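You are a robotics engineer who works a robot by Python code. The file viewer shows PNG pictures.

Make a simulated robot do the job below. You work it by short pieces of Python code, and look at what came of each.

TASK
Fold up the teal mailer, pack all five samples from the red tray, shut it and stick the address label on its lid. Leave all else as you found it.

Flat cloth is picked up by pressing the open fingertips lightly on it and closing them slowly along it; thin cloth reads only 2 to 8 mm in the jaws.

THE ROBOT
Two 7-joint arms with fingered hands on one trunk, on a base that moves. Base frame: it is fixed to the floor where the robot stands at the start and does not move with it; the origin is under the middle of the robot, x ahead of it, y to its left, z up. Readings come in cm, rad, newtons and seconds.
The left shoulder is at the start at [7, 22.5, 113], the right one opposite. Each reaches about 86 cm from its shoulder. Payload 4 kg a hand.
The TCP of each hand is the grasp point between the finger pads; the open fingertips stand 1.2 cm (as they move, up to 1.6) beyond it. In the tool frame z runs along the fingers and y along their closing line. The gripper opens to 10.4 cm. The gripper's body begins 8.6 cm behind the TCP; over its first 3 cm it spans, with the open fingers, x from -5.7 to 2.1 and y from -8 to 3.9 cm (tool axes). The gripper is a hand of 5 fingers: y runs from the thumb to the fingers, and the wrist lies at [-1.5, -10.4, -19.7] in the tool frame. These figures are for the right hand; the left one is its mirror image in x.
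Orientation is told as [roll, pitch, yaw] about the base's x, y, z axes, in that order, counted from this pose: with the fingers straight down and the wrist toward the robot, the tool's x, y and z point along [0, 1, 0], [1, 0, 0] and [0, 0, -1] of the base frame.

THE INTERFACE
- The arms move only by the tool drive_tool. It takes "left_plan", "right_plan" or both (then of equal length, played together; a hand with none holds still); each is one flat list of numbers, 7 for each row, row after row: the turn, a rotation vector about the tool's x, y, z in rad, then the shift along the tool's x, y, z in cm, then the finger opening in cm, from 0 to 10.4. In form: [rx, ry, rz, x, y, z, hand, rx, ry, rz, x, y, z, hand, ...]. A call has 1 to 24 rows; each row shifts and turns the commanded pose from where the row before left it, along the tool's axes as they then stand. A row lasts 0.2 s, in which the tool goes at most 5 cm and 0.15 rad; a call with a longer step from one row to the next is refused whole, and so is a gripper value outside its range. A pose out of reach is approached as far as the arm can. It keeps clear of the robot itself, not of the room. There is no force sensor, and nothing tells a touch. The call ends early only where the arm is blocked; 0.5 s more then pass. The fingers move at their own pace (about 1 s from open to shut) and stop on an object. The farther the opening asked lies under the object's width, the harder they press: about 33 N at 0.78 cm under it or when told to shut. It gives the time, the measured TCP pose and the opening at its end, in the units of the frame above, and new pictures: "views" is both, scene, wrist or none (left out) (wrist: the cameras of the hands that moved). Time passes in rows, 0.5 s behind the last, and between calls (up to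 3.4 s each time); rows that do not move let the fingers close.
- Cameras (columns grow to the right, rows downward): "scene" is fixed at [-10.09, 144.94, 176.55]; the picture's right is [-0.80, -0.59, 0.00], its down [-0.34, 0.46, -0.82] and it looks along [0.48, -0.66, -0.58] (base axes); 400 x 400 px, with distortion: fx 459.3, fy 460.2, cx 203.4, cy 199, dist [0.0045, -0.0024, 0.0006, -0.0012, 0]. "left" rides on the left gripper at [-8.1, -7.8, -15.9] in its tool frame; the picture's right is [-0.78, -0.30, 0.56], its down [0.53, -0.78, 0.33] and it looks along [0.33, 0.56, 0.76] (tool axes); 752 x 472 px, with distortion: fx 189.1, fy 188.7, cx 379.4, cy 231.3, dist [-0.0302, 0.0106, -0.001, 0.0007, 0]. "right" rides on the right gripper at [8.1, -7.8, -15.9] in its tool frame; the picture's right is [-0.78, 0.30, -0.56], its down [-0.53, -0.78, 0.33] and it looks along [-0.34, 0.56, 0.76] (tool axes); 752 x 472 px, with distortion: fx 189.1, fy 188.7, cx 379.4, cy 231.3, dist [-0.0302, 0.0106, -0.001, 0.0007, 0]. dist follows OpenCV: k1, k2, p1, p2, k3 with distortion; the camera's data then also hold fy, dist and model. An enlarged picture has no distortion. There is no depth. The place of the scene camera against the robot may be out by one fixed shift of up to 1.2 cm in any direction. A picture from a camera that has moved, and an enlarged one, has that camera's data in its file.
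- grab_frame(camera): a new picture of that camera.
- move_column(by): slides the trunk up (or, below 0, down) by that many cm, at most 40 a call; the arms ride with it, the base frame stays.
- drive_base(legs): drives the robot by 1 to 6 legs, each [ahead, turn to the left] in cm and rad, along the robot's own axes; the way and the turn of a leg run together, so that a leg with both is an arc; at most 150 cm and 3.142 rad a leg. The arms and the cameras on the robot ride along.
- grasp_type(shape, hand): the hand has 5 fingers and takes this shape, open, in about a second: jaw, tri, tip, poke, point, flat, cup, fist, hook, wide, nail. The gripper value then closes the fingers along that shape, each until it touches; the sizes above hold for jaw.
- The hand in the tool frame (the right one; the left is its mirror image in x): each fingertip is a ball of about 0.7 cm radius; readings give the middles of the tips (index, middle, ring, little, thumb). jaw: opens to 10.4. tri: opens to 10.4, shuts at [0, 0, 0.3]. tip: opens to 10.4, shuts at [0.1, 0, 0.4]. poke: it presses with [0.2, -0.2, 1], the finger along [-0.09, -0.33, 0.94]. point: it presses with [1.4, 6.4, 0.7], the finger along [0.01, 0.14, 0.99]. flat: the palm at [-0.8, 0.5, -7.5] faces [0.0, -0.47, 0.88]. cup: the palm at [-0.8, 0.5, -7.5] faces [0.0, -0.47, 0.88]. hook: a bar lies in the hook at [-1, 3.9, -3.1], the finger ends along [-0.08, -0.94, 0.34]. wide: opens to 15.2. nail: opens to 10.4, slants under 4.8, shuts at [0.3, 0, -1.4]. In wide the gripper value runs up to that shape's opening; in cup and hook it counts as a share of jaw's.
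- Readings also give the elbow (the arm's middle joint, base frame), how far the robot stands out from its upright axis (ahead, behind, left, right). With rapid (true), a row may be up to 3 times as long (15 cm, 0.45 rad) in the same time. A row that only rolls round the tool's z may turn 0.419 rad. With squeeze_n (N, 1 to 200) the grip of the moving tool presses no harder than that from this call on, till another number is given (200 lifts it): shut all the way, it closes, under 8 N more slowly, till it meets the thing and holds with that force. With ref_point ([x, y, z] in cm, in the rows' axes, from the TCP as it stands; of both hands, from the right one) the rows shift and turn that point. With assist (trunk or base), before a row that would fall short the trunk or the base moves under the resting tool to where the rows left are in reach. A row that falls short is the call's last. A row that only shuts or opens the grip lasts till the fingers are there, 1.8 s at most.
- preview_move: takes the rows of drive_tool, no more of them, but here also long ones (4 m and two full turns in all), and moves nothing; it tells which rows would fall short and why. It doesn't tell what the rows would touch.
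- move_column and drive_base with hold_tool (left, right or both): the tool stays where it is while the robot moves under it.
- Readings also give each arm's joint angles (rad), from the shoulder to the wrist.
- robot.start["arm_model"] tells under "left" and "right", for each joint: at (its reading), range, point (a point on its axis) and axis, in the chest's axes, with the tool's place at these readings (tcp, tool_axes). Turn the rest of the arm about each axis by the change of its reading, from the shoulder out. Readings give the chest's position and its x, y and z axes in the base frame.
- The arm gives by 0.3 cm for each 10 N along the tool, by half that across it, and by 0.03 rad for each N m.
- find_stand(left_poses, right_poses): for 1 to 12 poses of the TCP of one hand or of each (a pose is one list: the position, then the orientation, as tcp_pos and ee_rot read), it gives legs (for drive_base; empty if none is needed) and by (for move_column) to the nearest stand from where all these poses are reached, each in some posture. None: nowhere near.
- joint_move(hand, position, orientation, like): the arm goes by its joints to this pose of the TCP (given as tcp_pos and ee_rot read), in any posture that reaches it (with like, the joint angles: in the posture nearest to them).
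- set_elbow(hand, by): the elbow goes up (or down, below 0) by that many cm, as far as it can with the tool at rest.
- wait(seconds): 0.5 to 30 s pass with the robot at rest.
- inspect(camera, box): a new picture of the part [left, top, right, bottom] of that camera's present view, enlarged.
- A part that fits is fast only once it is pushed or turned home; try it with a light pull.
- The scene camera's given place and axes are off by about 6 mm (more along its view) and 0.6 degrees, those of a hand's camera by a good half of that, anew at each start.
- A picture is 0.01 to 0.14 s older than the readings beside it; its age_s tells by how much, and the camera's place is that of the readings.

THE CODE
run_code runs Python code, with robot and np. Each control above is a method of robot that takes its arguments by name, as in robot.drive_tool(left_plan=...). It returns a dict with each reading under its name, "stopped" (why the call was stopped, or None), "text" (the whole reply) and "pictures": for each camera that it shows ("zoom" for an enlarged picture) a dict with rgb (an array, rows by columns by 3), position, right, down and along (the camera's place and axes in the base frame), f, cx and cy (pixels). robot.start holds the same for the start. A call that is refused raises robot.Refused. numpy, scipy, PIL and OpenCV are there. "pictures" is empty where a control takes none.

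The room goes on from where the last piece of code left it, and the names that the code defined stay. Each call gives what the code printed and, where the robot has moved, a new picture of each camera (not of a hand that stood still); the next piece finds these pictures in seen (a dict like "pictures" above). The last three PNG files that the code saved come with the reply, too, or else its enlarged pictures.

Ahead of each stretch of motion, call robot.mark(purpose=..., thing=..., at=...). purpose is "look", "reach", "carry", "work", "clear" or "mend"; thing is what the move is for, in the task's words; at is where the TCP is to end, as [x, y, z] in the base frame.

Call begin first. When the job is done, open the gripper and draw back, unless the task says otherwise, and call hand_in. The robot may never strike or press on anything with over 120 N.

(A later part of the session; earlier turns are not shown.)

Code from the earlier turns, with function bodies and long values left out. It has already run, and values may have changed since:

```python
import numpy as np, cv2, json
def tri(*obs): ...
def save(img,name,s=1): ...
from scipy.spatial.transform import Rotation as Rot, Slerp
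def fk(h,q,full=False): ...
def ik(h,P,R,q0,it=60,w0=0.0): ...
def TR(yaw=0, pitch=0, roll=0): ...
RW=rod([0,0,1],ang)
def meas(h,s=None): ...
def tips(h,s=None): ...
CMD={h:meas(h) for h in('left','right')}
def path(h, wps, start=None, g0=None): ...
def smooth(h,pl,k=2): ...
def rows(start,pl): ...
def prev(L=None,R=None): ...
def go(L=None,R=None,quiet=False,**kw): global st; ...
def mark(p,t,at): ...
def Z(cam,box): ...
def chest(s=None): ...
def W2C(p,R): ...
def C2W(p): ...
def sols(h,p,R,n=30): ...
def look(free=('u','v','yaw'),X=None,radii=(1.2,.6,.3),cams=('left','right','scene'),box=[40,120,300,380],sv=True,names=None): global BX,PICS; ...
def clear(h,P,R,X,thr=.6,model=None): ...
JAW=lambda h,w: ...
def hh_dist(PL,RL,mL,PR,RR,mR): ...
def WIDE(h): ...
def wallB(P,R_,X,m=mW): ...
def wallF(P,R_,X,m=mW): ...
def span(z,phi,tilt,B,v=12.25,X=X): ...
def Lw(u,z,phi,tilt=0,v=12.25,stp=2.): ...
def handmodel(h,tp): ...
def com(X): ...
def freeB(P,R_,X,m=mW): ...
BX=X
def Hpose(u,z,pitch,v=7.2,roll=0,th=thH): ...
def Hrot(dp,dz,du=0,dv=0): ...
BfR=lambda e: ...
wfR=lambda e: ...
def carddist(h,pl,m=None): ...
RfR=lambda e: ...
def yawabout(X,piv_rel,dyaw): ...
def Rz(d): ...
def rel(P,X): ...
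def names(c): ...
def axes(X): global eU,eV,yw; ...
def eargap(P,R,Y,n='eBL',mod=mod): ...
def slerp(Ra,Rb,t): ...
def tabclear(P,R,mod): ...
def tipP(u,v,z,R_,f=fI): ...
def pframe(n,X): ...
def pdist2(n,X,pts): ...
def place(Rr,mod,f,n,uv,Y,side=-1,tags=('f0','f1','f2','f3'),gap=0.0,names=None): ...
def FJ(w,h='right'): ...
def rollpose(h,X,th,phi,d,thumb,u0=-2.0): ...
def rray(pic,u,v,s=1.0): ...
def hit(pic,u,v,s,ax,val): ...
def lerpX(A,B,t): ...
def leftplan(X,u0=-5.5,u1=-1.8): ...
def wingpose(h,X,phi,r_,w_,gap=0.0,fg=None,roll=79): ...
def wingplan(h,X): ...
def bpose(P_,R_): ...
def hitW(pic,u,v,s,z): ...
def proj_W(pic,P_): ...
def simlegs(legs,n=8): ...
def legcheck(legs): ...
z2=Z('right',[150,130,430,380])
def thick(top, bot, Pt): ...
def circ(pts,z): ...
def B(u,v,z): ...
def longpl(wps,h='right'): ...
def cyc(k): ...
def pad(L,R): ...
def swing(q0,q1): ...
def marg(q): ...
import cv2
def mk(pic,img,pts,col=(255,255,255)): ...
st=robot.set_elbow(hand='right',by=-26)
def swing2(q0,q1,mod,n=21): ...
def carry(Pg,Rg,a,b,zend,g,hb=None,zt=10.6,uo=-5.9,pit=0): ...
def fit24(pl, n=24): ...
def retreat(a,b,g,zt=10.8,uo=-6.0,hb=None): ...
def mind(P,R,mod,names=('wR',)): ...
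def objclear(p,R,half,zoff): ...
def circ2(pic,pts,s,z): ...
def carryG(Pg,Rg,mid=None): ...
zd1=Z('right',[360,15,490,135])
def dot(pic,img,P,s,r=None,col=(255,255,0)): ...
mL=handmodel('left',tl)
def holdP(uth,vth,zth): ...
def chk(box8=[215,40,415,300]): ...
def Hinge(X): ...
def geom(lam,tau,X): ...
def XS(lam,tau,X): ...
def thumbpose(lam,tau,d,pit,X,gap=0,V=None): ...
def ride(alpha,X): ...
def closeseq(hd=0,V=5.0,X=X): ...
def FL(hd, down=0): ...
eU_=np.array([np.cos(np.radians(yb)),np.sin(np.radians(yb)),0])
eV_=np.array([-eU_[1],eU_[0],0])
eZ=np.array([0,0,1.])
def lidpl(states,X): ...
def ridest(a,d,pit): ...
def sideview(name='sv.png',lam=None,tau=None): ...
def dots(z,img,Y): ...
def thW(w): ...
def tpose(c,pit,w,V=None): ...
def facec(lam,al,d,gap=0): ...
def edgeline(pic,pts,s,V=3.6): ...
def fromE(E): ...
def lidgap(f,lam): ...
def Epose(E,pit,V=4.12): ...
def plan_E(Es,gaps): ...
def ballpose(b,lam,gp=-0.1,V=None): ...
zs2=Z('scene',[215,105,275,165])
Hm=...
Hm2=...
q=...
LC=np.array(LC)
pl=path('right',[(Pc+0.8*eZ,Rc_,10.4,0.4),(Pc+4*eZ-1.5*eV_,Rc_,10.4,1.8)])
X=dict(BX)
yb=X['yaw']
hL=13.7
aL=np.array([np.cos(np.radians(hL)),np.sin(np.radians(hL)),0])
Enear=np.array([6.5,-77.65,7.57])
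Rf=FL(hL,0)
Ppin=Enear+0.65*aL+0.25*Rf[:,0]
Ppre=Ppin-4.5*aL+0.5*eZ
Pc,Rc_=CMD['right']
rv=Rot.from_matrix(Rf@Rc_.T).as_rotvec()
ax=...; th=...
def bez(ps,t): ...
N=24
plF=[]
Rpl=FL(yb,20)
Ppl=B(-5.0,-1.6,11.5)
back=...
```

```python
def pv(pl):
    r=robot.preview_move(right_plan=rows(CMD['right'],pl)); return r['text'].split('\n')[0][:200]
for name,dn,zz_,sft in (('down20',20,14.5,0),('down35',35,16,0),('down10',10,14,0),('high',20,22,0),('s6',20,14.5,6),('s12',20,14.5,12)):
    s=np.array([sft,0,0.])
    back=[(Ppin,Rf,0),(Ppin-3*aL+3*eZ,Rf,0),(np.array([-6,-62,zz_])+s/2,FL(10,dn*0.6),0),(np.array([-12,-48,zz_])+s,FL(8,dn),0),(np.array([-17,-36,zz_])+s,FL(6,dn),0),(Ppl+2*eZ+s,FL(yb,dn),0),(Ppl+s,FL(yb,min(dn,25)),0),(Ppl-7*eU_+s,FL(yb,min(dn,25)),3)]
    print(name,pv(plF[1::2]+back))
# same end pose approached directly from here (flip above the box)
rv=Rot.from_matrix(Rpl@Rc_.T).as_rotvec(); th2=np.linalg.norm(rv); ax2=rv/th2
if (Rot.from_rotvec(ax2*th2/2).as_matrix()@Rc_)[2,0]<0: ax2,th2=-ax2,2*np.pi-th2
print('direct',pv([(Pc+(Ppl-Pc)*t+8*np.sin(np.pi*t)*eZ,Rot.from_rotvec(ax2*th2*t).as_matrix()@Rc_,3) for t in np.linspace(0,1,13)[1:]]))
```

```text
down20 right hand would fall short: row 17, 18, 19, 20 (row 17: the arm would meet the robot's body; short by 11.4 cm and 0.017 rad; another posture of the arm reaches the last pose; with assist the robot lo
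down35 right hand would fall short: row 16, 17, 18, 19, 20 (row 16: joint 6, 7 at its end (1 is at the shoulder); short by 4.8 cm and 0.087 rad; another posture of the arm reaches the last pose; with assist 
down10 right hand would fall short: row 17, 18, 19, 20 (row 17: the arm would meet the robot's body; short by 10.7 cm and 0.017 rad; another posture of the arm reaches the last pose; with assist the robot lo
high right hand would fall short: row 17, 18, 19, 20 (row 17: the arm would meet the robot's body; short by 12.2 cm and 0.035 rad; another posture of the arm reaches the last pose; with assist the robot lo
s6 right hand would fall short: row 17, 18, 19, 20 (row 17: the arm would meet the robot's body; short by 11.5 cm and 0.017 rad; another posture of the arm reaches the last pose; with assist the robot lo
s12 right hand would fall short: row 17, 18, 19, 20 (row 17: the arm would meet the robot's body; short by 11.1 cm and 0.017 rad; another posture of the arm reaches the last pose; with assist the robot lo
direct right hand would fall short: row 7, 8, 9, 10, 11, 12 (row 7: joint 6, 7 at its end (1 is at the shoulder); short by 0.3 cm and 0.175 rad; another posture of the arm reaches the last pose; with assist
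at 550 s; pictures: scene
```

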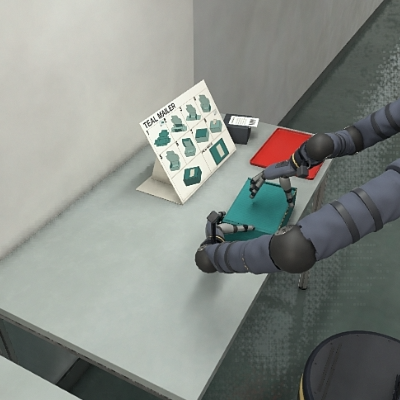

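```python
m0=JAW('right',0.3)
Plift=Ppin-5*aL+7*eZ; Pov=Ppl+5*eZ-1*eU_
s1=[q for q in sols('right',Plift,FL(hL,0),80) if q[1]<1.6 and q[2]<0.6]; s1.sort(key=lambda q:(q[5]>0,q[0]))
s2=[q for q in sols('right',Pov,Rpl,80) if q[1]<1.6 and q[2]<0.6 and q[0]>0.5]; s2.sort(key=lambda q:(q[5]>0,q[0]))
for q in s1[::3]: print('lift',q.round(2),C2W(fk('right',q,True)[2][3]).round(0))
for q in s2[::2]: print('over',q.round(2),C2W(fk('right',q,True)[2][3]).round(0),round(float(marg(q)),2))
```

```text
lift [ 0.32  0.77  0.02  1.31  1.17 -0.88  2.57] [-47. -75.  22.]
lift [ 0.34  0.62  0.22  1.31  1.02 -1.03  2.48] [-46. -71.  20.]
lift [ 1.26  1.24 -1.76  1.31  2.29 -0.2   2.37] [-45. -82.  40.]
lift [ 1.47  1.21 -2.06  1.31  2.75 -0.15  2.  ] [-43. -82.  42.]
lift [ 1.73  1.13 -2.48  1.31 -2.49 -0.17  1.12] [-41. -81.  45.]
lift [ 0.36  0.99 -0.31  1.31 -1.75  0.67 -0.48] [-48. -79.  27.]
lift [ 0.38  1.01 -0.37  1.31 -1.72  0.63 -0.47] [-48. -79.  28.]
lift [ 0.43  1.07 -0.48  1.31 -1.65  0.57 -0.46] [-48. -80.  29.]
lift [ 0.92  1.23 -1.3   1.31 -1.23  0.3  -0.54] [-46. -82.  37.]
lift [ 1.22  1.24 -1.7   1.31 -0.91  0.21 -0.73] [-45. -82.  39.]
lift [ 1.31  1.23 -1.83  1.31 -0.77  0.19 -0.84] [-44. -82.  40.]
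lift [ 1.49  1.21 -2.09  1.31 -0.32  0.15 -1.2 ] [-43. -82.  42.]
lift [ 1.65  1.16 -2.35  1.31  0.31  0.15 -1.74] [-42. -81.  44.]
lift [ 1.74  1.12 -2.5   1.31  0.69  0.18 -2.05] [-41. -81.  45.]
lift [ 1.74  1.12 -2.51  1.31  0.7   0.18 -2.07] [-41. -81.  45.]
lift [ 1.75  1.11 -2.53  1.31  0.75  0.19 -2.1 ] [-41. -81.  45.]
over [ 0.81  0.21 -1.34  2.17  0.31 -1.96 -1.74] [-33. -57.  22.] 0.05
over [ 0.93  0.23 -1.44  2.17  0.41 -1.91 -1.61] [-30. -57.  25.] 0.09
over [ 1.04  0.24 -1.53  2.17  0.5  -1.86 -1.51] [-29. -58.  27.] 0.14
over [ 1.28  0.23 -1.73  2.17  0.66 -1.72 -1.29] [-25. -57.  34.] 0.28
over [ 1.59  0.14 -1.98  2.17  0.83 -1.5  -1.04] [-24. -54.  44.] 0.34
over [ 1.82  0.02 -2.15  2.17  0.92 -1.29 -0.87] [-24. -51.  51.] 0.34
over [ 0.86  0.22 -1.38  2.17 -2.79  1.94  1.46] [-32. -57.  23.] 0.07
over [ 0.96  0.24 -1.46  2.17 -2.7   1.9   1.56] [-30. -57.  26.] 0.11
over [ 1.01  0.24 -1.5   2.17 -2.66  1.88  1.61] [-29. -58.  27.] 0.13
over [ 1.08  0.25 -1.56  2.17 -2.61  1.85  1.67] [-28. -58.  29.] 0.16
over [ 1.31  0.23 -1.75  2.17 -2.46  1.71  1.88] [-25. -57.  35.] 0.3
over [ 1.58  0.15 -1.97  2.17 -2.32  1.5   2.09] [-24. -55.  44.] 0.34
over [ 1.64  0.12 -2.01  2.17 -2.29  1.46  2.14] [-24. -54.  45.] 0.34
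over [ 1.82  0.02 -2.15  2.17 -2.22  1.29  2.27] [-24. -51.  51.] 0.34
at 550 s; pictures: none, as the robot has not moved
```

```python
def swing3(q0,q1,n=11):
    c_,A=chest(); out=[]
    for t in np.linspace(0,1,n):
        r=fk('right',q0+(q1-q0)*t,True); p=C2W(r[0]); Rw=RW.T@A.T@r[1]
        tipL=p+Rw@np.array([0,0,10.8])
        out.append(np.r_[p,tipL,((p+m0[0]@Rw.T)[:,2]-m0[1]).min(),-Rw[2,1]])
    return np.array(out)
qa=np.array([0.38,1.01,-0.37,1.31,-1.72,0.63,-0.47]); qa2=np.array([1.31,1.23,-1.83,1.31,-0.77,0.19,-0.84])
qb=np.array([1.45,0.19,-1.87,2.17,0.76,-1.6,-1.15]); qc=np.array([1.45,0.19,-1.87,2.17,-2.39,1.6,1.99])
for n_,a,b in (('low->neg',qa,qb),('low->pos',qa,qc),('high->neg',qa2,qb)):
    print(n_); print(swing3(a,b).round(1))
```

```text
low->neg
[[  2.3 -78.6  14.2  12.8 -75.9  14.2   9.5   1. ]
 [  6.2 -67.2  19.7  16.1 -64.   22.7  14.    0.9]
 [  7.9 -57.8  25.5  17.  -55.2  30.7  18.4   0.8]
 [  8.1 -50.   30.2  16.8 -48.7  36.4  19.6   0.7]
 [  7.4 -43.2  32.9  16.3 -42.9  39.   20.2   0.5]
 [  5.6 -36.5  33.3  15.2 -36.8  38.4  20.8   0.5]
 [  2.4 -30.2  31.6  12.7 -30.3  35.   21.5   0.5]
 [ -2.5 -25.   28.1   8.2 -24.5  29.5  22.3   0.6]
 [ -8.7 -22.4  23.6   2.  -21.2  23.   20.2   0.8]
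 [-15.3 -23.4  19.2  -4.9 -22.   16.7  15.9   0.9]
 [-21.  -28.1  16.3 -10.9 -27.2  12.5  12.7   0.9]]
low->pos
[[  2.3 -78.6  14.2  12.8 -75.9  14.2   9.5   1. ]
 [  3.2 -68.   12.3  13.5 -64.6  11.4   8.    1. ]
 [  2.8 -57.7  11.4  12.6 -53.6   9.6   7.7   0.9]
 [  1.  -48.4  11.4  10.3 -43.7   8.5   8.2   0.9]
 [ -1.9 -40.5  11.8   6.8 -35.5   7.9   9.1   0.8]
 [ -5.5 -34.4  12.4   2.8 -29.5   7.6  10.1   0.8]
 [ -9.4 -30.   13.1  -1.3 -25.6   7.6  10.9   0.8]
 [-13.2 -27.4  13.7  -4.8 -23.8   7.9  11.5   0.8]
 [-16.4 -26.4  14.4  -7.6 -23.7   8.8  11.9   0.8]
 [-19.  -26.7  15.2  -9.6 -25.   10.3  12.3   0.9]
 [-20.9 -28.   16.3 -10.8 -27.1  12.7  12.8   0.9]]
high->neg
[[  2.5 -78.5  14.7  13.  -75.8  14.7  10.    1. ]
 [  6.  -70.   17.1  16.4 -67.5  18.6  12.1   1. ]
 [  7.8 -62.3  19.   18.1 -60.3  21.4  13.6   1. ]
 [  8.2 -55.2  20.2  18.5 -53.8  22.9  14.6   0.9]
 [  7.2 -48.7  20.5  17.7 -47.9  23.   15.1   0.9]
 [  4.9 -42.8  20.2  15.6 -42.4  21.9  15.2   0.9]
 [  1.4 -37.6  19.3  12.1 -37.3  20.   15.    0.9]
 [ -3.4 -33.3  18.1   7.4 -33.   17.6  14.2   0.9]
 [ -9.  -30.1  17.    1.7 -29.7  15.3  13.3   0.9]
 [-15.  -28.4  16.3  -4.6 -27.7  13.5  12.7   0.9]
 [-21.  -28.1  16.3 -10.9 -27.2  12.5  12.7   0.9]]
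at 550 s; pictures: none, as the robot has not moved
```

```python
PL0,RL0=CMD['left']; RLv=TR(yb-90); PLw=B(4.0,9.5,13.5)
eU_=np.array([np.cos(np.radians(yb)),np.sin(np.radians(yb)),0]); eV_=np.array([-eU_[1],eU_[0],0])
w=[(PL0+0.8*eZ+0.7*eU_+0.5*eV_,RL0,10.4,0.5),(PL0+4.5*eZ+1.8*eU_+2.5*eV_,slerp(RL0,RLv,0.12),10.4,1.6),(B(5,11.5,15),slerp(RL0,RLv,0.55),7,1.5),(PLw,RLv,3.5,1.5)]
plL=smooth('left',path('left',w),1); print(len(plL))
for p,R,g_ in plL:
    m=JAW('left',g_) if g_<10.3 else mL; c=clear('left',p,R,X,1.5,m)
    if c: print(rel(p,X),c)
print(min(float(hh_dist(a[0],a[1],mL,b[0],b[1],JAW('right',b[2])).split()[-1]) for a,b in zip(plL,plF)))
r=prev(L=plL,R=plF)
if 'every row' in r['text']:
    mark('reach','address label',Ppin)
    go(L=plL,R=plF,views='both'); print(tips('right'),st['right_fingertips'])
```

```text
18
[ 4.85 10.59  7.73] B:f1v0.7 lid:f0^0.8 oL:thv0.3 sL:thv0.3 iL:th^0.7 wL:thv1.1
[ 5.08 10.76  8.  ] B:f1v1.0 lid:f0^1.0 oL:thv0.7 sL:thv0.7 iL:th^1.0 wL:thv1.4
[ 5.35 11.05  8.51] B:f0v1.2 lid:f0v1.2 oL:thv1.2 sL:thv1.2
9.6
n 24 k 1 every row is in reach
left fingertips at the last pose, as now bent (base frame): [[46.1, 47.4, 99.2], [47.8, 47.8, 99.0], [49.4, 48.1, 99.4], [50.8, 48.9, 101.3], [43.9, 59.1, 99.2]]
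right fingertips at the last pose, as now bent (base frame): [[70.0, -6.3, 88.2], [69.5, -4.7, 88.1], [68.5, -3.3, 88.1], [66.1, -2.7, 88.3], [69.7, -5.8, 99.9]]
left tcp [-11.7  -16.46  13.54] err [-0.01 -0.04  0.04] [-0. -0. -0.] w 3.45 elbow [-31.  14.  45.] q [ 1.64  0.74 -2.01  1.61 -0.95  0.72  2.14]
right tcp [  2.71 -78.8    8.2 ] err [-0.11  0.01  0.13] [-0. -0. -0.] w 2.57 elbow [-43. -66.  17.] q [ 0.4   0.41  0.44  1.14  0.87 -1.04  2.2 ]
[[  3.22 -79.36   6.28]
 [  2.84 -77.64   6.18]
 [  2.18 -76.14   6.07]
 [  0.65 -74.98   5.86]
 [  2.92 -78.67  10.27]] [[0.66, 1.92, 0.36], [-1.1, 2.02, 0.39], [-2.72, 2.12, 0.1], [-4.2, 2.32, -1.11], [-0.07, -2.07, 0.24]]
at 555 s; pictures: scene, right, left
```

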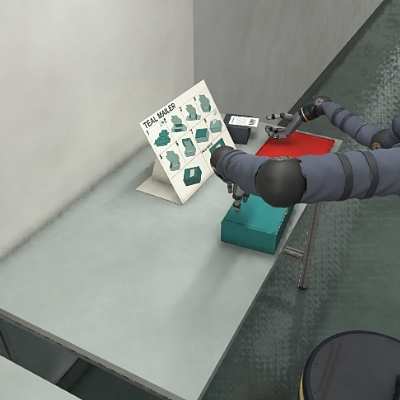

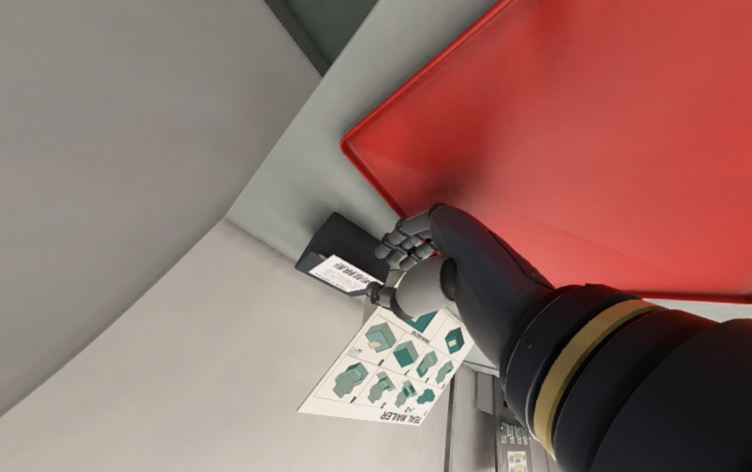

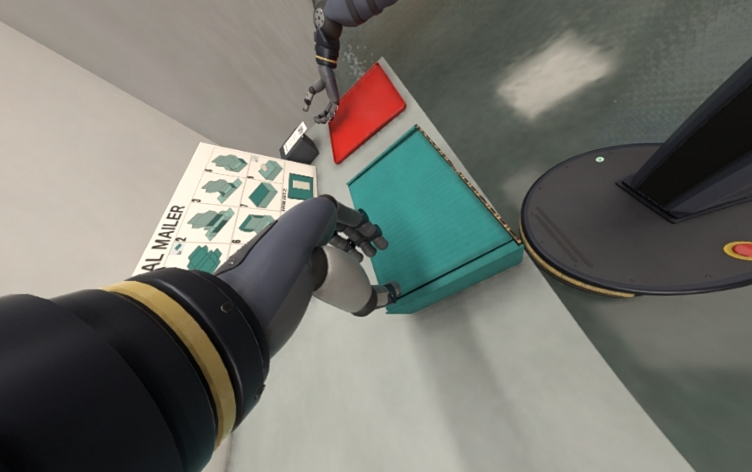

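```python
za=Z('right',[295,215,425,325]); img=cv2.resize(za['rgb'],None,fx=2,fy=2,interpolation=cv2.INTER_CUBIC); dot(za,img,LC,2,None,(255,0,0)); dot(za,img,tips('right'),2,0.72,(0,255,0)); save(img,'za.png')
zb=Z('left',[275,80,345,170]); img=cv2.resize(zb['rgb'],None,fx=2,fy=2,interpolation=cv2.INTER_CUBIC); dot(zb,img,LC,2,None,(255,0,0)); dot(zb,img,tips('right'),2,0.72,(0,255,0)); save(img,'zb.png')
zc=Z('scene',[230,100,296,166]); img=cv2.resize(zc['rgb'],None,fx=2,fy=2,interpolation=cv2.INTER_CUBIC); dot(zc,img,LC,2,None,(255,0,0)); dot(zc,img,tips('right'),2,0.72,(0,255,0)); save(img,'zc.png')
```

```text
at 555 s; pictures: za.png, zb.png, zc.png
```

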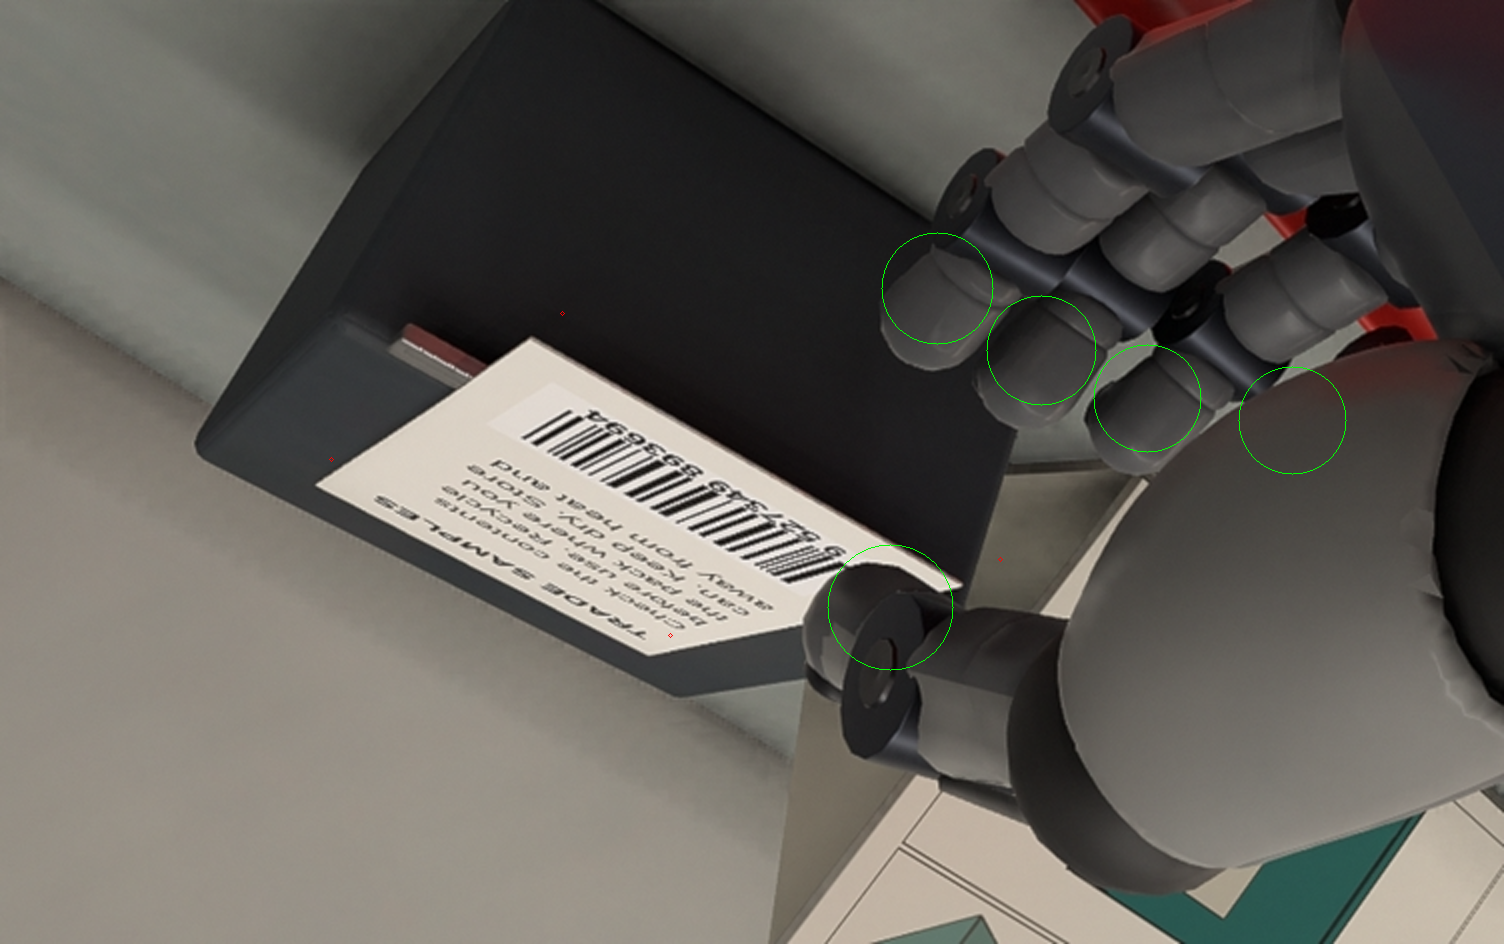

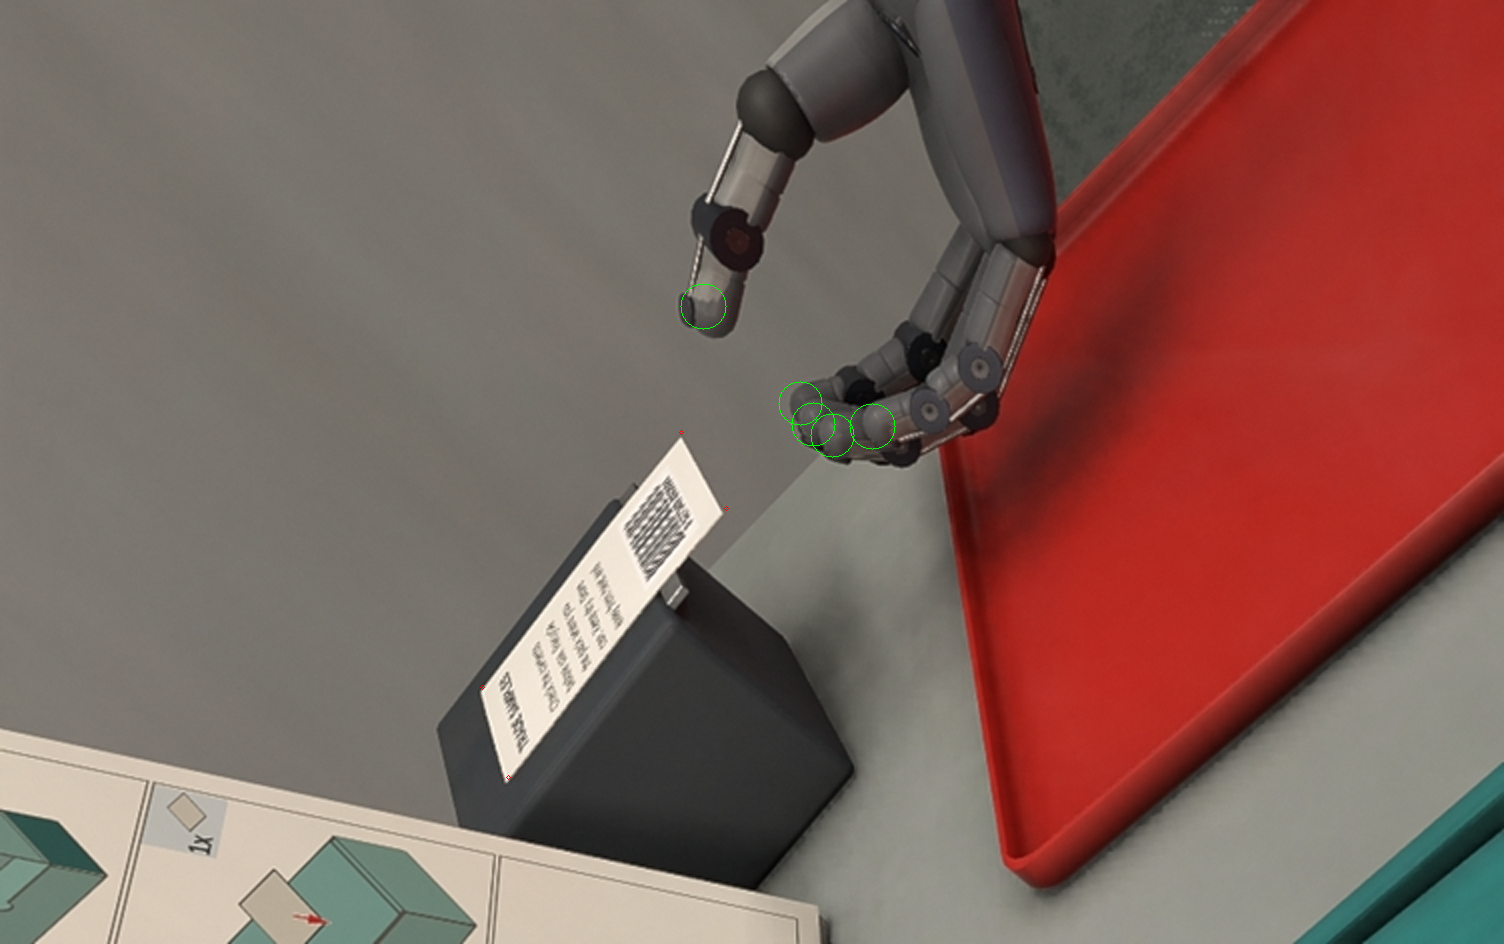

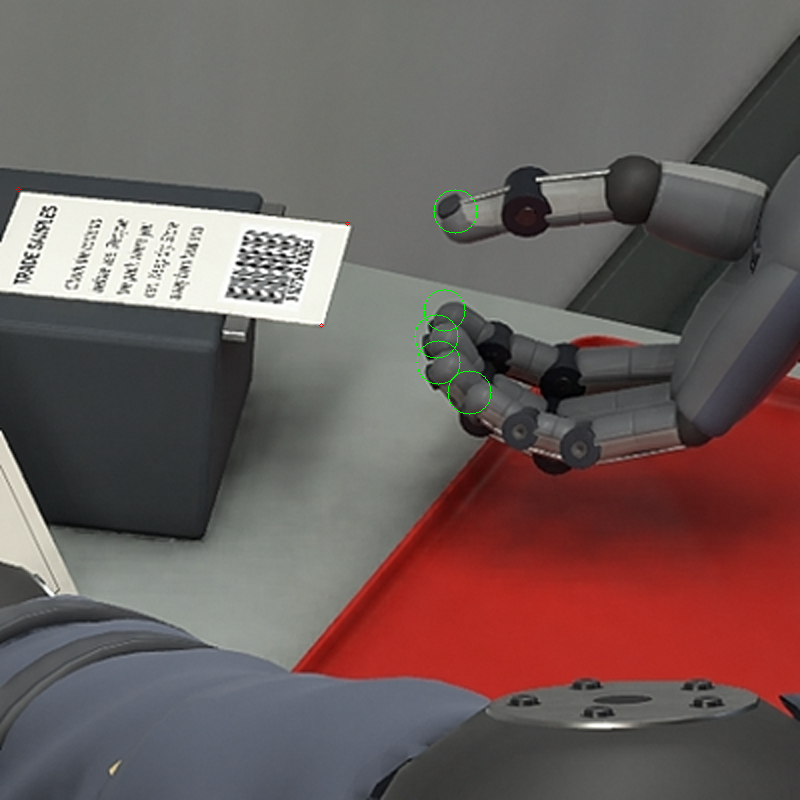

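```python
def t3(a,b,c): return tri((za,a[0]/2,a[1]/2),(zb,b[0]/2,b[1]/2),(zc,c[0]/2,c[1]/2))
NR=t3((531,338),(682,437),(352,224)); NL=t3((962,584),(723,514),(324,326)); FR=t3((316,485),(483,692),(20,193)); 
TH=t3((865,622),(714,312),(462,219)); IX=t3((935,314),(803,402),(448,323))
print(NR,NL,FR,TH,IX,sep='\n')
Pm,Rm_=meas('right'); En=(NR[0]+NL[0])/2
print('edge in tool',Rm_.T@(En-Pm),'thumb',Rm_.T@(TH[0]-Pm),'index',Rm_.T@(IX[0]-Pm), 'heading',np.degrees(np.arctan2(*(NL[0]-NR[0])[[1,0]]))-90, np.degrees(np.arctan2(*(FR[0]-NR[0])[[1,0]])))
Rm2=Rpl
```

```text
(array([  7.72, -81.71,   7.62]), [0.41, 0.25, 0.25])
(array([  5.9 , -74.4 ,   7.55]), [0.46, 0.21, 0.33])
(array([ 18.73, -78.8 ,   7.65]), [0.41, 0.23, 0.24])
(array([  2.84, -78.77,  10.16]), [0.44, 0.25, 0.24])
(array([  3.08, -79.11,   6.3 ]), [0.34, 0.04, 0.33])
edge in tool [0.24 0.63 4.15] thumb [ 0.01 -1.96  0.13] index [0.38 1.9  0.28] heading 14.020561576531833 14.834995472182749
at 555 s; pictures: none, as the robot has not moved
```

```python
Pc,Rc_=CMD['right']
Ppin=Pc+Rc_@np.array([0.45,0.6,4.8])
mark('reach','address label',Ppin)
pl=path('right',[(Pc+Rc_@np.array([0.35,0.45,3.4]),Rc_,2.4,1.2),(Ppin,Rc_,2.2,0.7)])+[(Ppin,Rc_,2.2)]
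r=prev(R=pl)
go(R=pl+[(Ppin,Rc_,0)]*2,squeeze_n=12,views='wrist'); print(st['right_fingertips'])
zb=Z('left',[275,90,335,165]); save(zb['rgb'],'zb.png',2)
zc=Z('scene',[225,100,291,166]); save(zc['rgb'],'zc.png',2.2)
za=Z('right',[295,205,445,335]); save(za['rgb'],'za.png',2)
```

```text
n 7 k 1 every row is in reach
right fingertips at the last pose, as now bent (base frame): [[74.7, -4.9, 91.6], [74.1, -3.3, 91.5], [73.2, -1.9, 91.3], [71.4, -1.1, 91.1], [74.4, -4.3, 95.6]]
left tcp [-11.67 -16.48  13.52] err [ 0.02 -0.05  0.02] [-0. -0. -0.] w 3.45 elbow [-31.  14.  45.] q [ 1.64  0.74 -2.01  1.61 -0.95  0.72  2.14]
right tcp [  7.59 -77.92   7.32] err [-0.    0.19 -0.15] [0. 0. 0.] w 0.0 elbow [-38. -65.  20.] q [ 0.58  0.4   0.38  0.89  0.85 -0.96  2.13]
[[0.53, 0.34, 0.38], [-1.1, 0.33, 0.41], [-2.71, 0.02, -0.02], [-4.27, 0.22, -1.15], [0.03, -0.78, 0.23]]
at 559 s; pictures: scene, right, zb.png, zc.png, za.png
```

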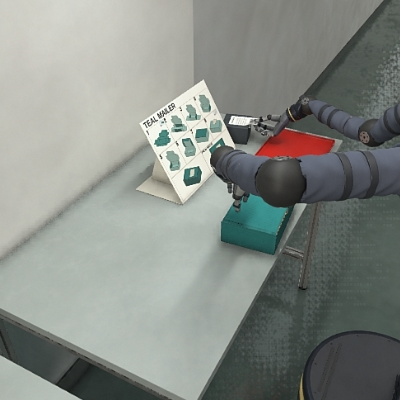

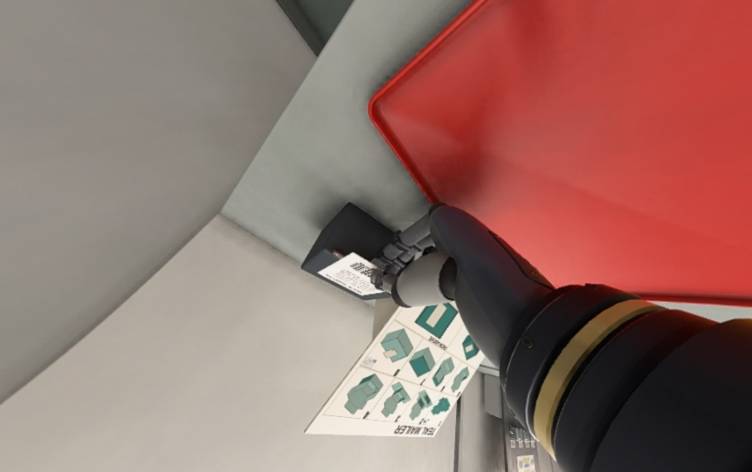

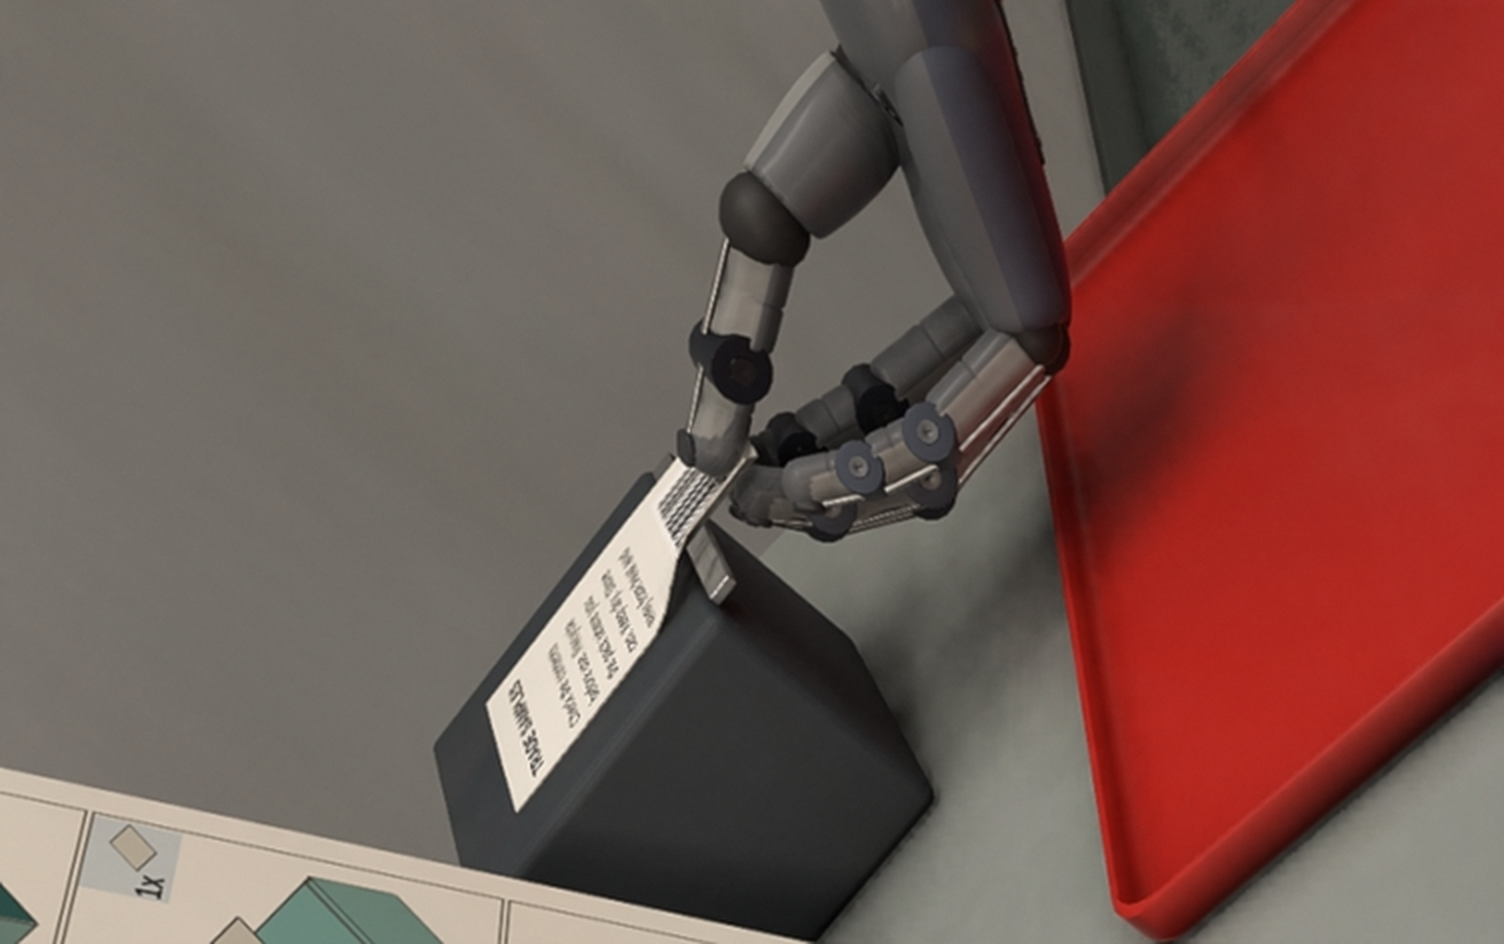

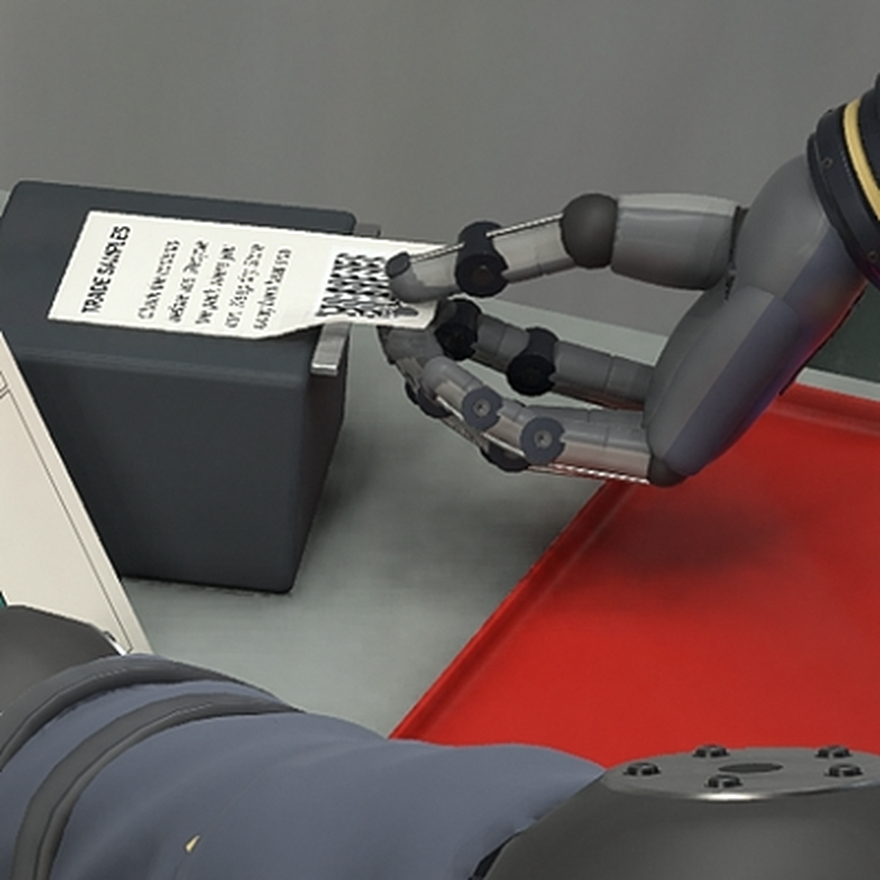

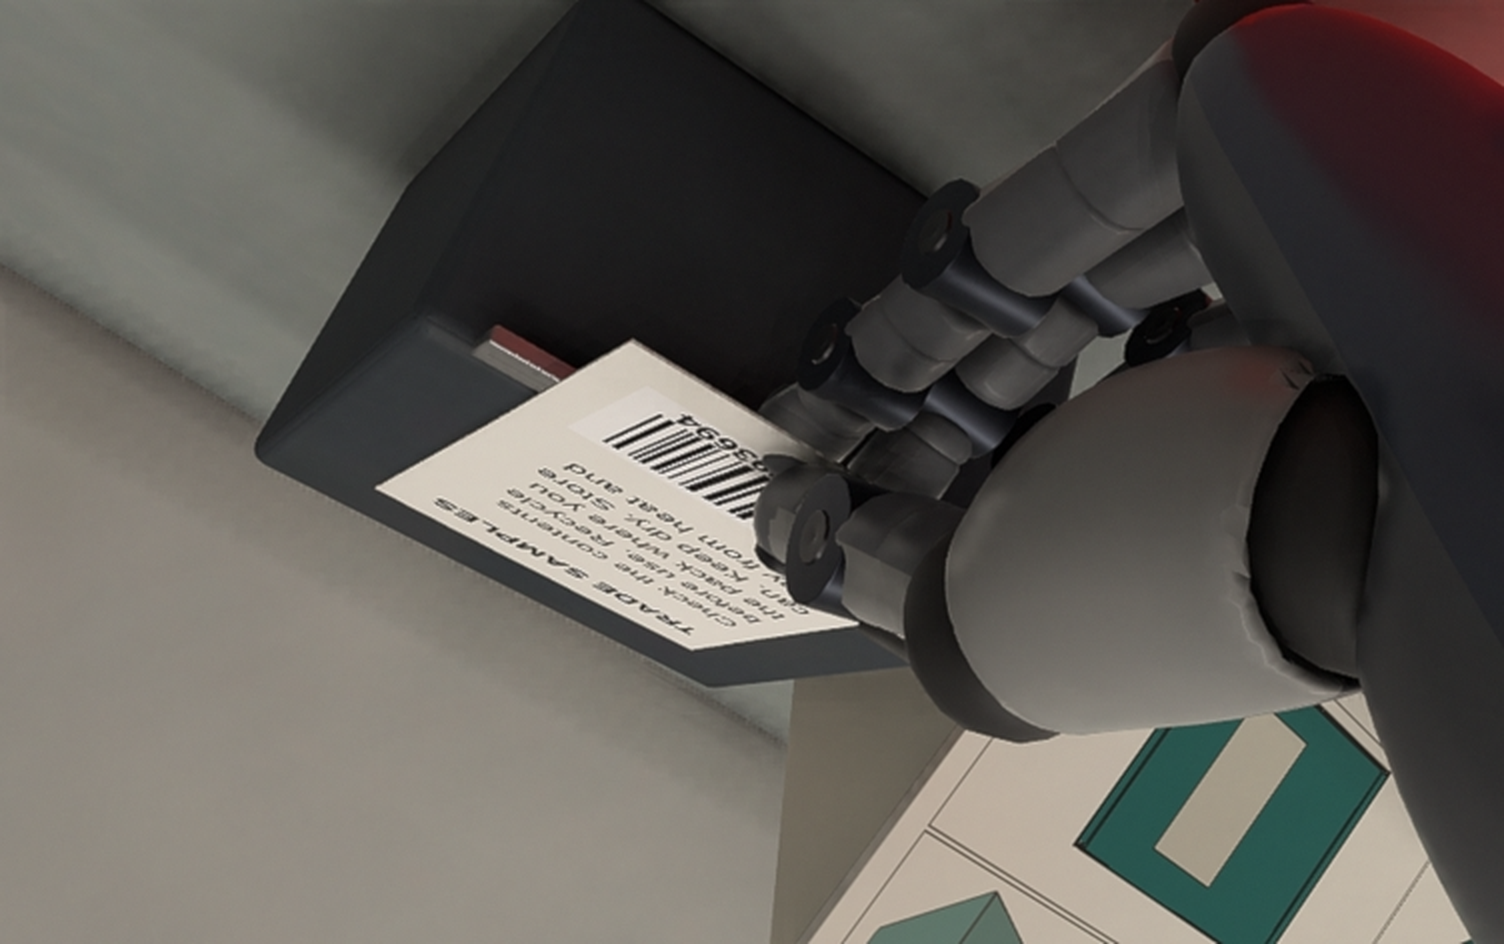

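```python
def peel(l,th,nose): 
    t=np.radians(th); return (Ppin+aL*l*(1-np.cos(t))+eZ*l*np.sin(t),FL(hL,nose),0)
w=[peel(2,18,5)+(0.5,),peel(3.2,25,11)+(0.5,),peel(5.5,32,20)+(0.6,)]
pl=path('right',w); rest=path('right',[peel(8,36,26)+(0.7,),peel(10.6,38,30)+(0.7,)],start=pl[-1][:2],g0=0)
r=prev(R=pl+rest)
mark('work','address label',rest[-1][0])
if 'every row' in r['text']:
    go(R=pl,views='wrist'); print(st['right_fingertips'])
    zb=Z('left',[265,85,335,170]); save(zb['rgb'],'zb.png',2)
    zc=Z('scene',[220,92,294,166]); save(zc['rgb'],'zc.png',2.2)
```

```text
n 13 k 1 every row is in reach
right fingertips at the last pose, as now bent (base frame): [[76.6, -4.0, 99.5], [75.9, -2.5, 99.5], [75.1, -1.1, 100.0], [73.5, -0.1, 100.4], [76.8, -3.3, 100.5]]
left tcp [-11.7  -16.47  13.54] err [-0.01 -0.05  0.04] [-0. -0. -0.] w 3.45 elbow [-31.  14.  45.] q [ 1.64  0.74 -2.01  1.61 -0.95  0.72  2.14]
right tcp [  8.28 -77.78  10.5 ] err [-0.12  0.13  0.12] [ 0. -0. -0.] w 0.0 elbow [-35. -67.  24.] q [ 0.77  0.46  0.18  0.86  0.55 -1.27  2.45]
[[0.47, 0.31, 0.41], [-1.1, 0.33, 0.41], [-2.71, 0.02, -0.02], [-4.27, 0.22, -1.15], [0.03, -0.72, 0.19]]
at 561 s; pictures: scene, right, zb.png, zc.png
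```

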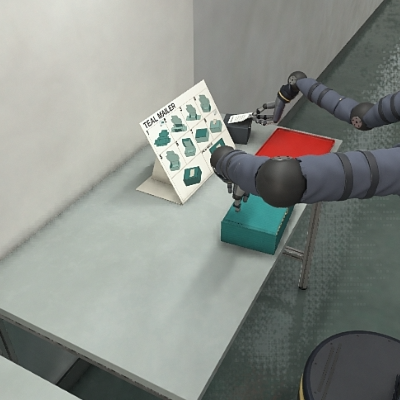

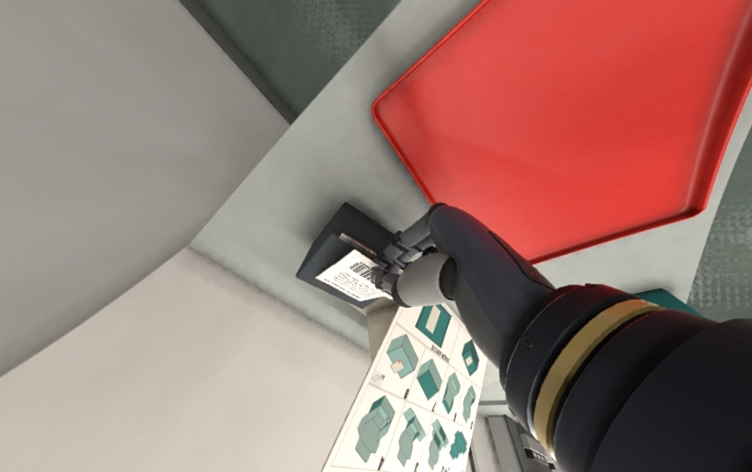

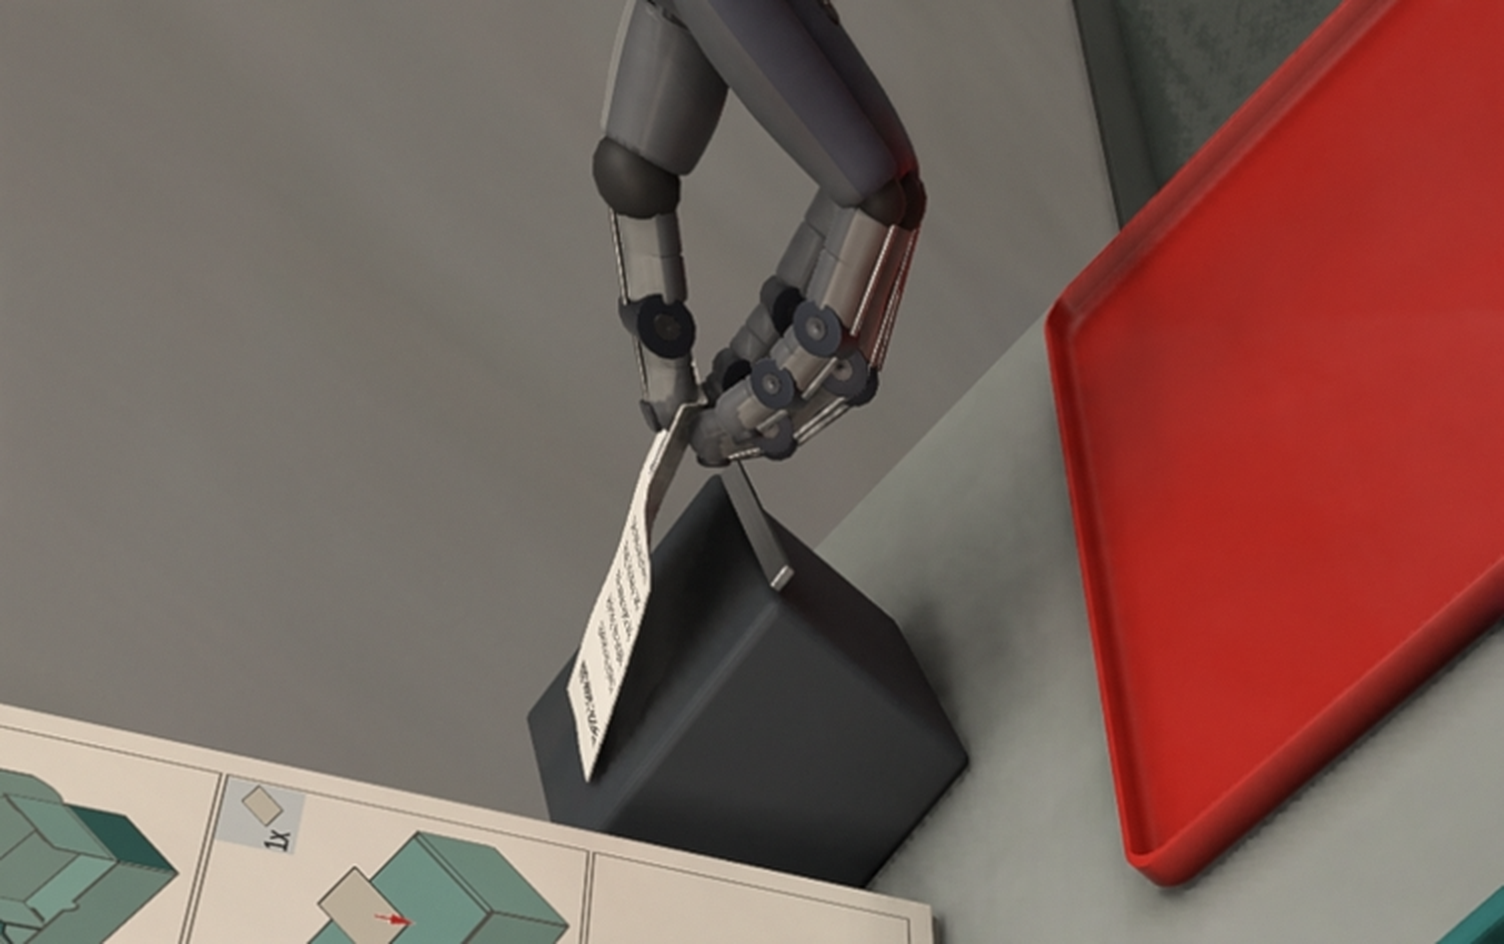

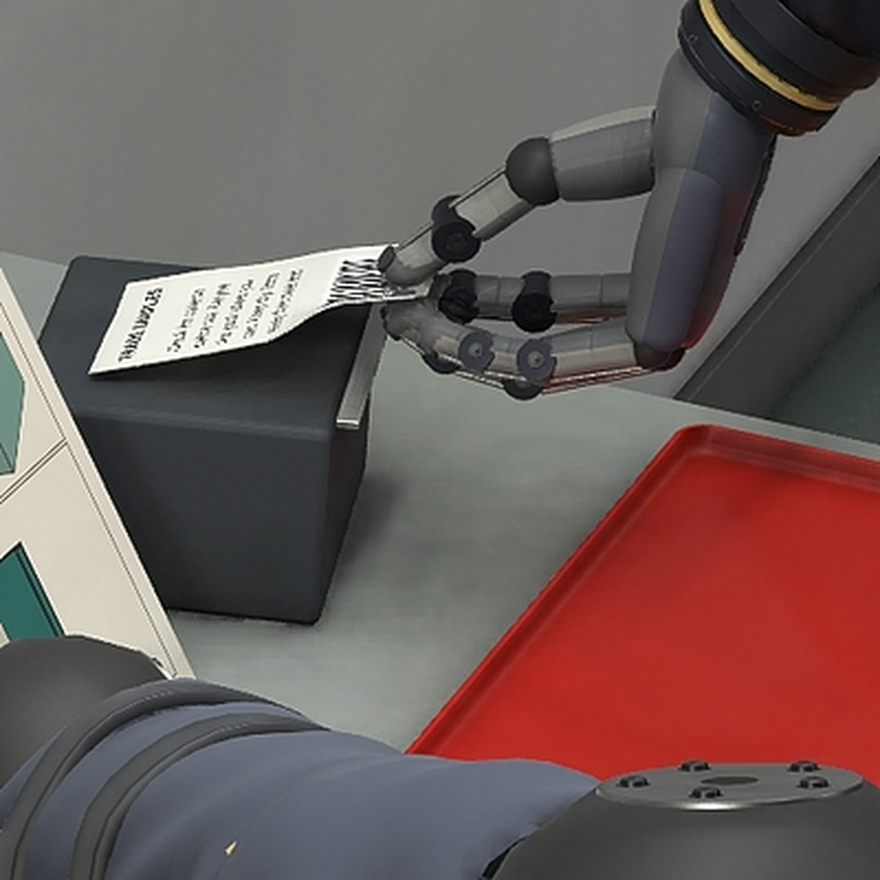

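```python
q0=np.array(st['right_joint angles']); Pc,Rc_=CMD['right']
Plift=Pc+np.array([-7,0.5,7.]); Rl_=FL(hL,15)
q1,e=ik('right',*W2C(Plift,Rl_),q0); print(q1.round(2),e,C2W(fk('right',q1,True)[2][3]).round(0))
Pov=Ppl+6*eZ
s2=[q for q in sols('right',Pov,Rpl,120) if q[1]<1.6]; s2.sort(key=lambda q:np.abs(q-q1).sum())
seen_=[]
for q in s2:
    if any(np.abs(q-a).max()<0.35 for a in seen_): continue
    seen_.append(q); sw=swing3(q1,q)
    line=np.linspace(sw[0,:3],sw[-1,:3],11)
    print(q.round(2),'elb',C2W(fk('right',q,True)[2][3]).round(0),'marg %.2f dev %.0f low %.1f labelUmax %.0f labelzmin %.1f up %.1f'%(marg(q),np.linalg.norm(sw[:,:3]-line,axis=1).max(),sw[:,6].min(),sw[2:,3].max(),sw[:,5].min(),sw[:,7].min()))
cart=[(Plift,Rl_,0)]+[(Plift+(Pov-Plift)*t,slerp(Rl_,Rpl,t),0) for t in np.linspace(0,1,13)[1:]]
r=prev(R=cart); print([c[0].round(0) for c in cart])
```

```text
[ 0.52  0.5   0.32  1.4   0.65 -1.5   2.57] 4.579775328821969e-05 [-41. -68.  20.]
[ 1.16  0.25 -1.58  2.15  0.6  -1.8  -1.44] elb [-27. -58.  31.] marg 0.20 dev 16 low 13.5 labelUmax 8 labelzmin 10.1 up 0.1
[ 1.71  0.11 -2.03  2.15  0.9  -1.4  -1.01] elb [-24. -54.  48.] marg 0.36 dev 30 low 13.5 labelUmax 11 labelzmin 13.8 up -0.1
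[ 0.18 -0.17 -0.81  2.15 -0.4  -1.93 -2.62] elb [-50. -45.  13.] marg 0.07 dev 13 low 3.7 labelUmax 2 labelzmin -5.1 up 0.3
[ 0.2  -0.15 -0.83  2.15  2.77  1.95  0.56] elb [-49. -45.  13.] marg 0.06 dev 26 low 13.5 labelUmax 15 labelzmin 13.8 up 0.4
[ 1.42  0.22 -1.8   2.15 -2.38  1.64  1.92] elb [-24. -57.  39.] marg 0.36 dev 48 low 13.5 labelUmax 22 labelzmin 9.8 up -1.0
[ 1.03  0.24 -1.48  2.15 -2.63  1.87  1.59] elb [-29. -58.  28.] marg 0.13 dev 41 low 13.5 labelUmax 22 labelzmin 9.9 up -1.0
n 13 k 1 right hand would fall short: row 9, 10, 11, 12, 13 (row 9: the arm would meet the robot's body; short by 2.1 cm and 0.0 rad; another posture of the arm reaches the last pose; with assist the robot looks for a place from which the rows are in reach)
right fingertips at the last pose, as now bent (base frame): [[39.5, 40.0, 103.0], [39.2, 41.6, 103.0], [38.5, 43.1, 103.4], [37.0, 44.2, 103.6], [39.6, 40.6, 104.0]]
[array([  1., -77.,  17.]), array([ -0., -73.,  17.]), array([ -2., -69.,  17.]), array([ -4., -65.,  17.]), array([ -6., -61.,  17.]), array([ -7., -57.,  17.]), array([ -9., -53.,  17.]), array([-11., -49.,  17.]), array([-13., -45.,  17.]), array([-14., -41.,  17.]), array([-16., -36.,  17.]), array([-18., -32.,  17.]), array([-20., -28.,  18.])]
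at 561 s; pictures: scene
```

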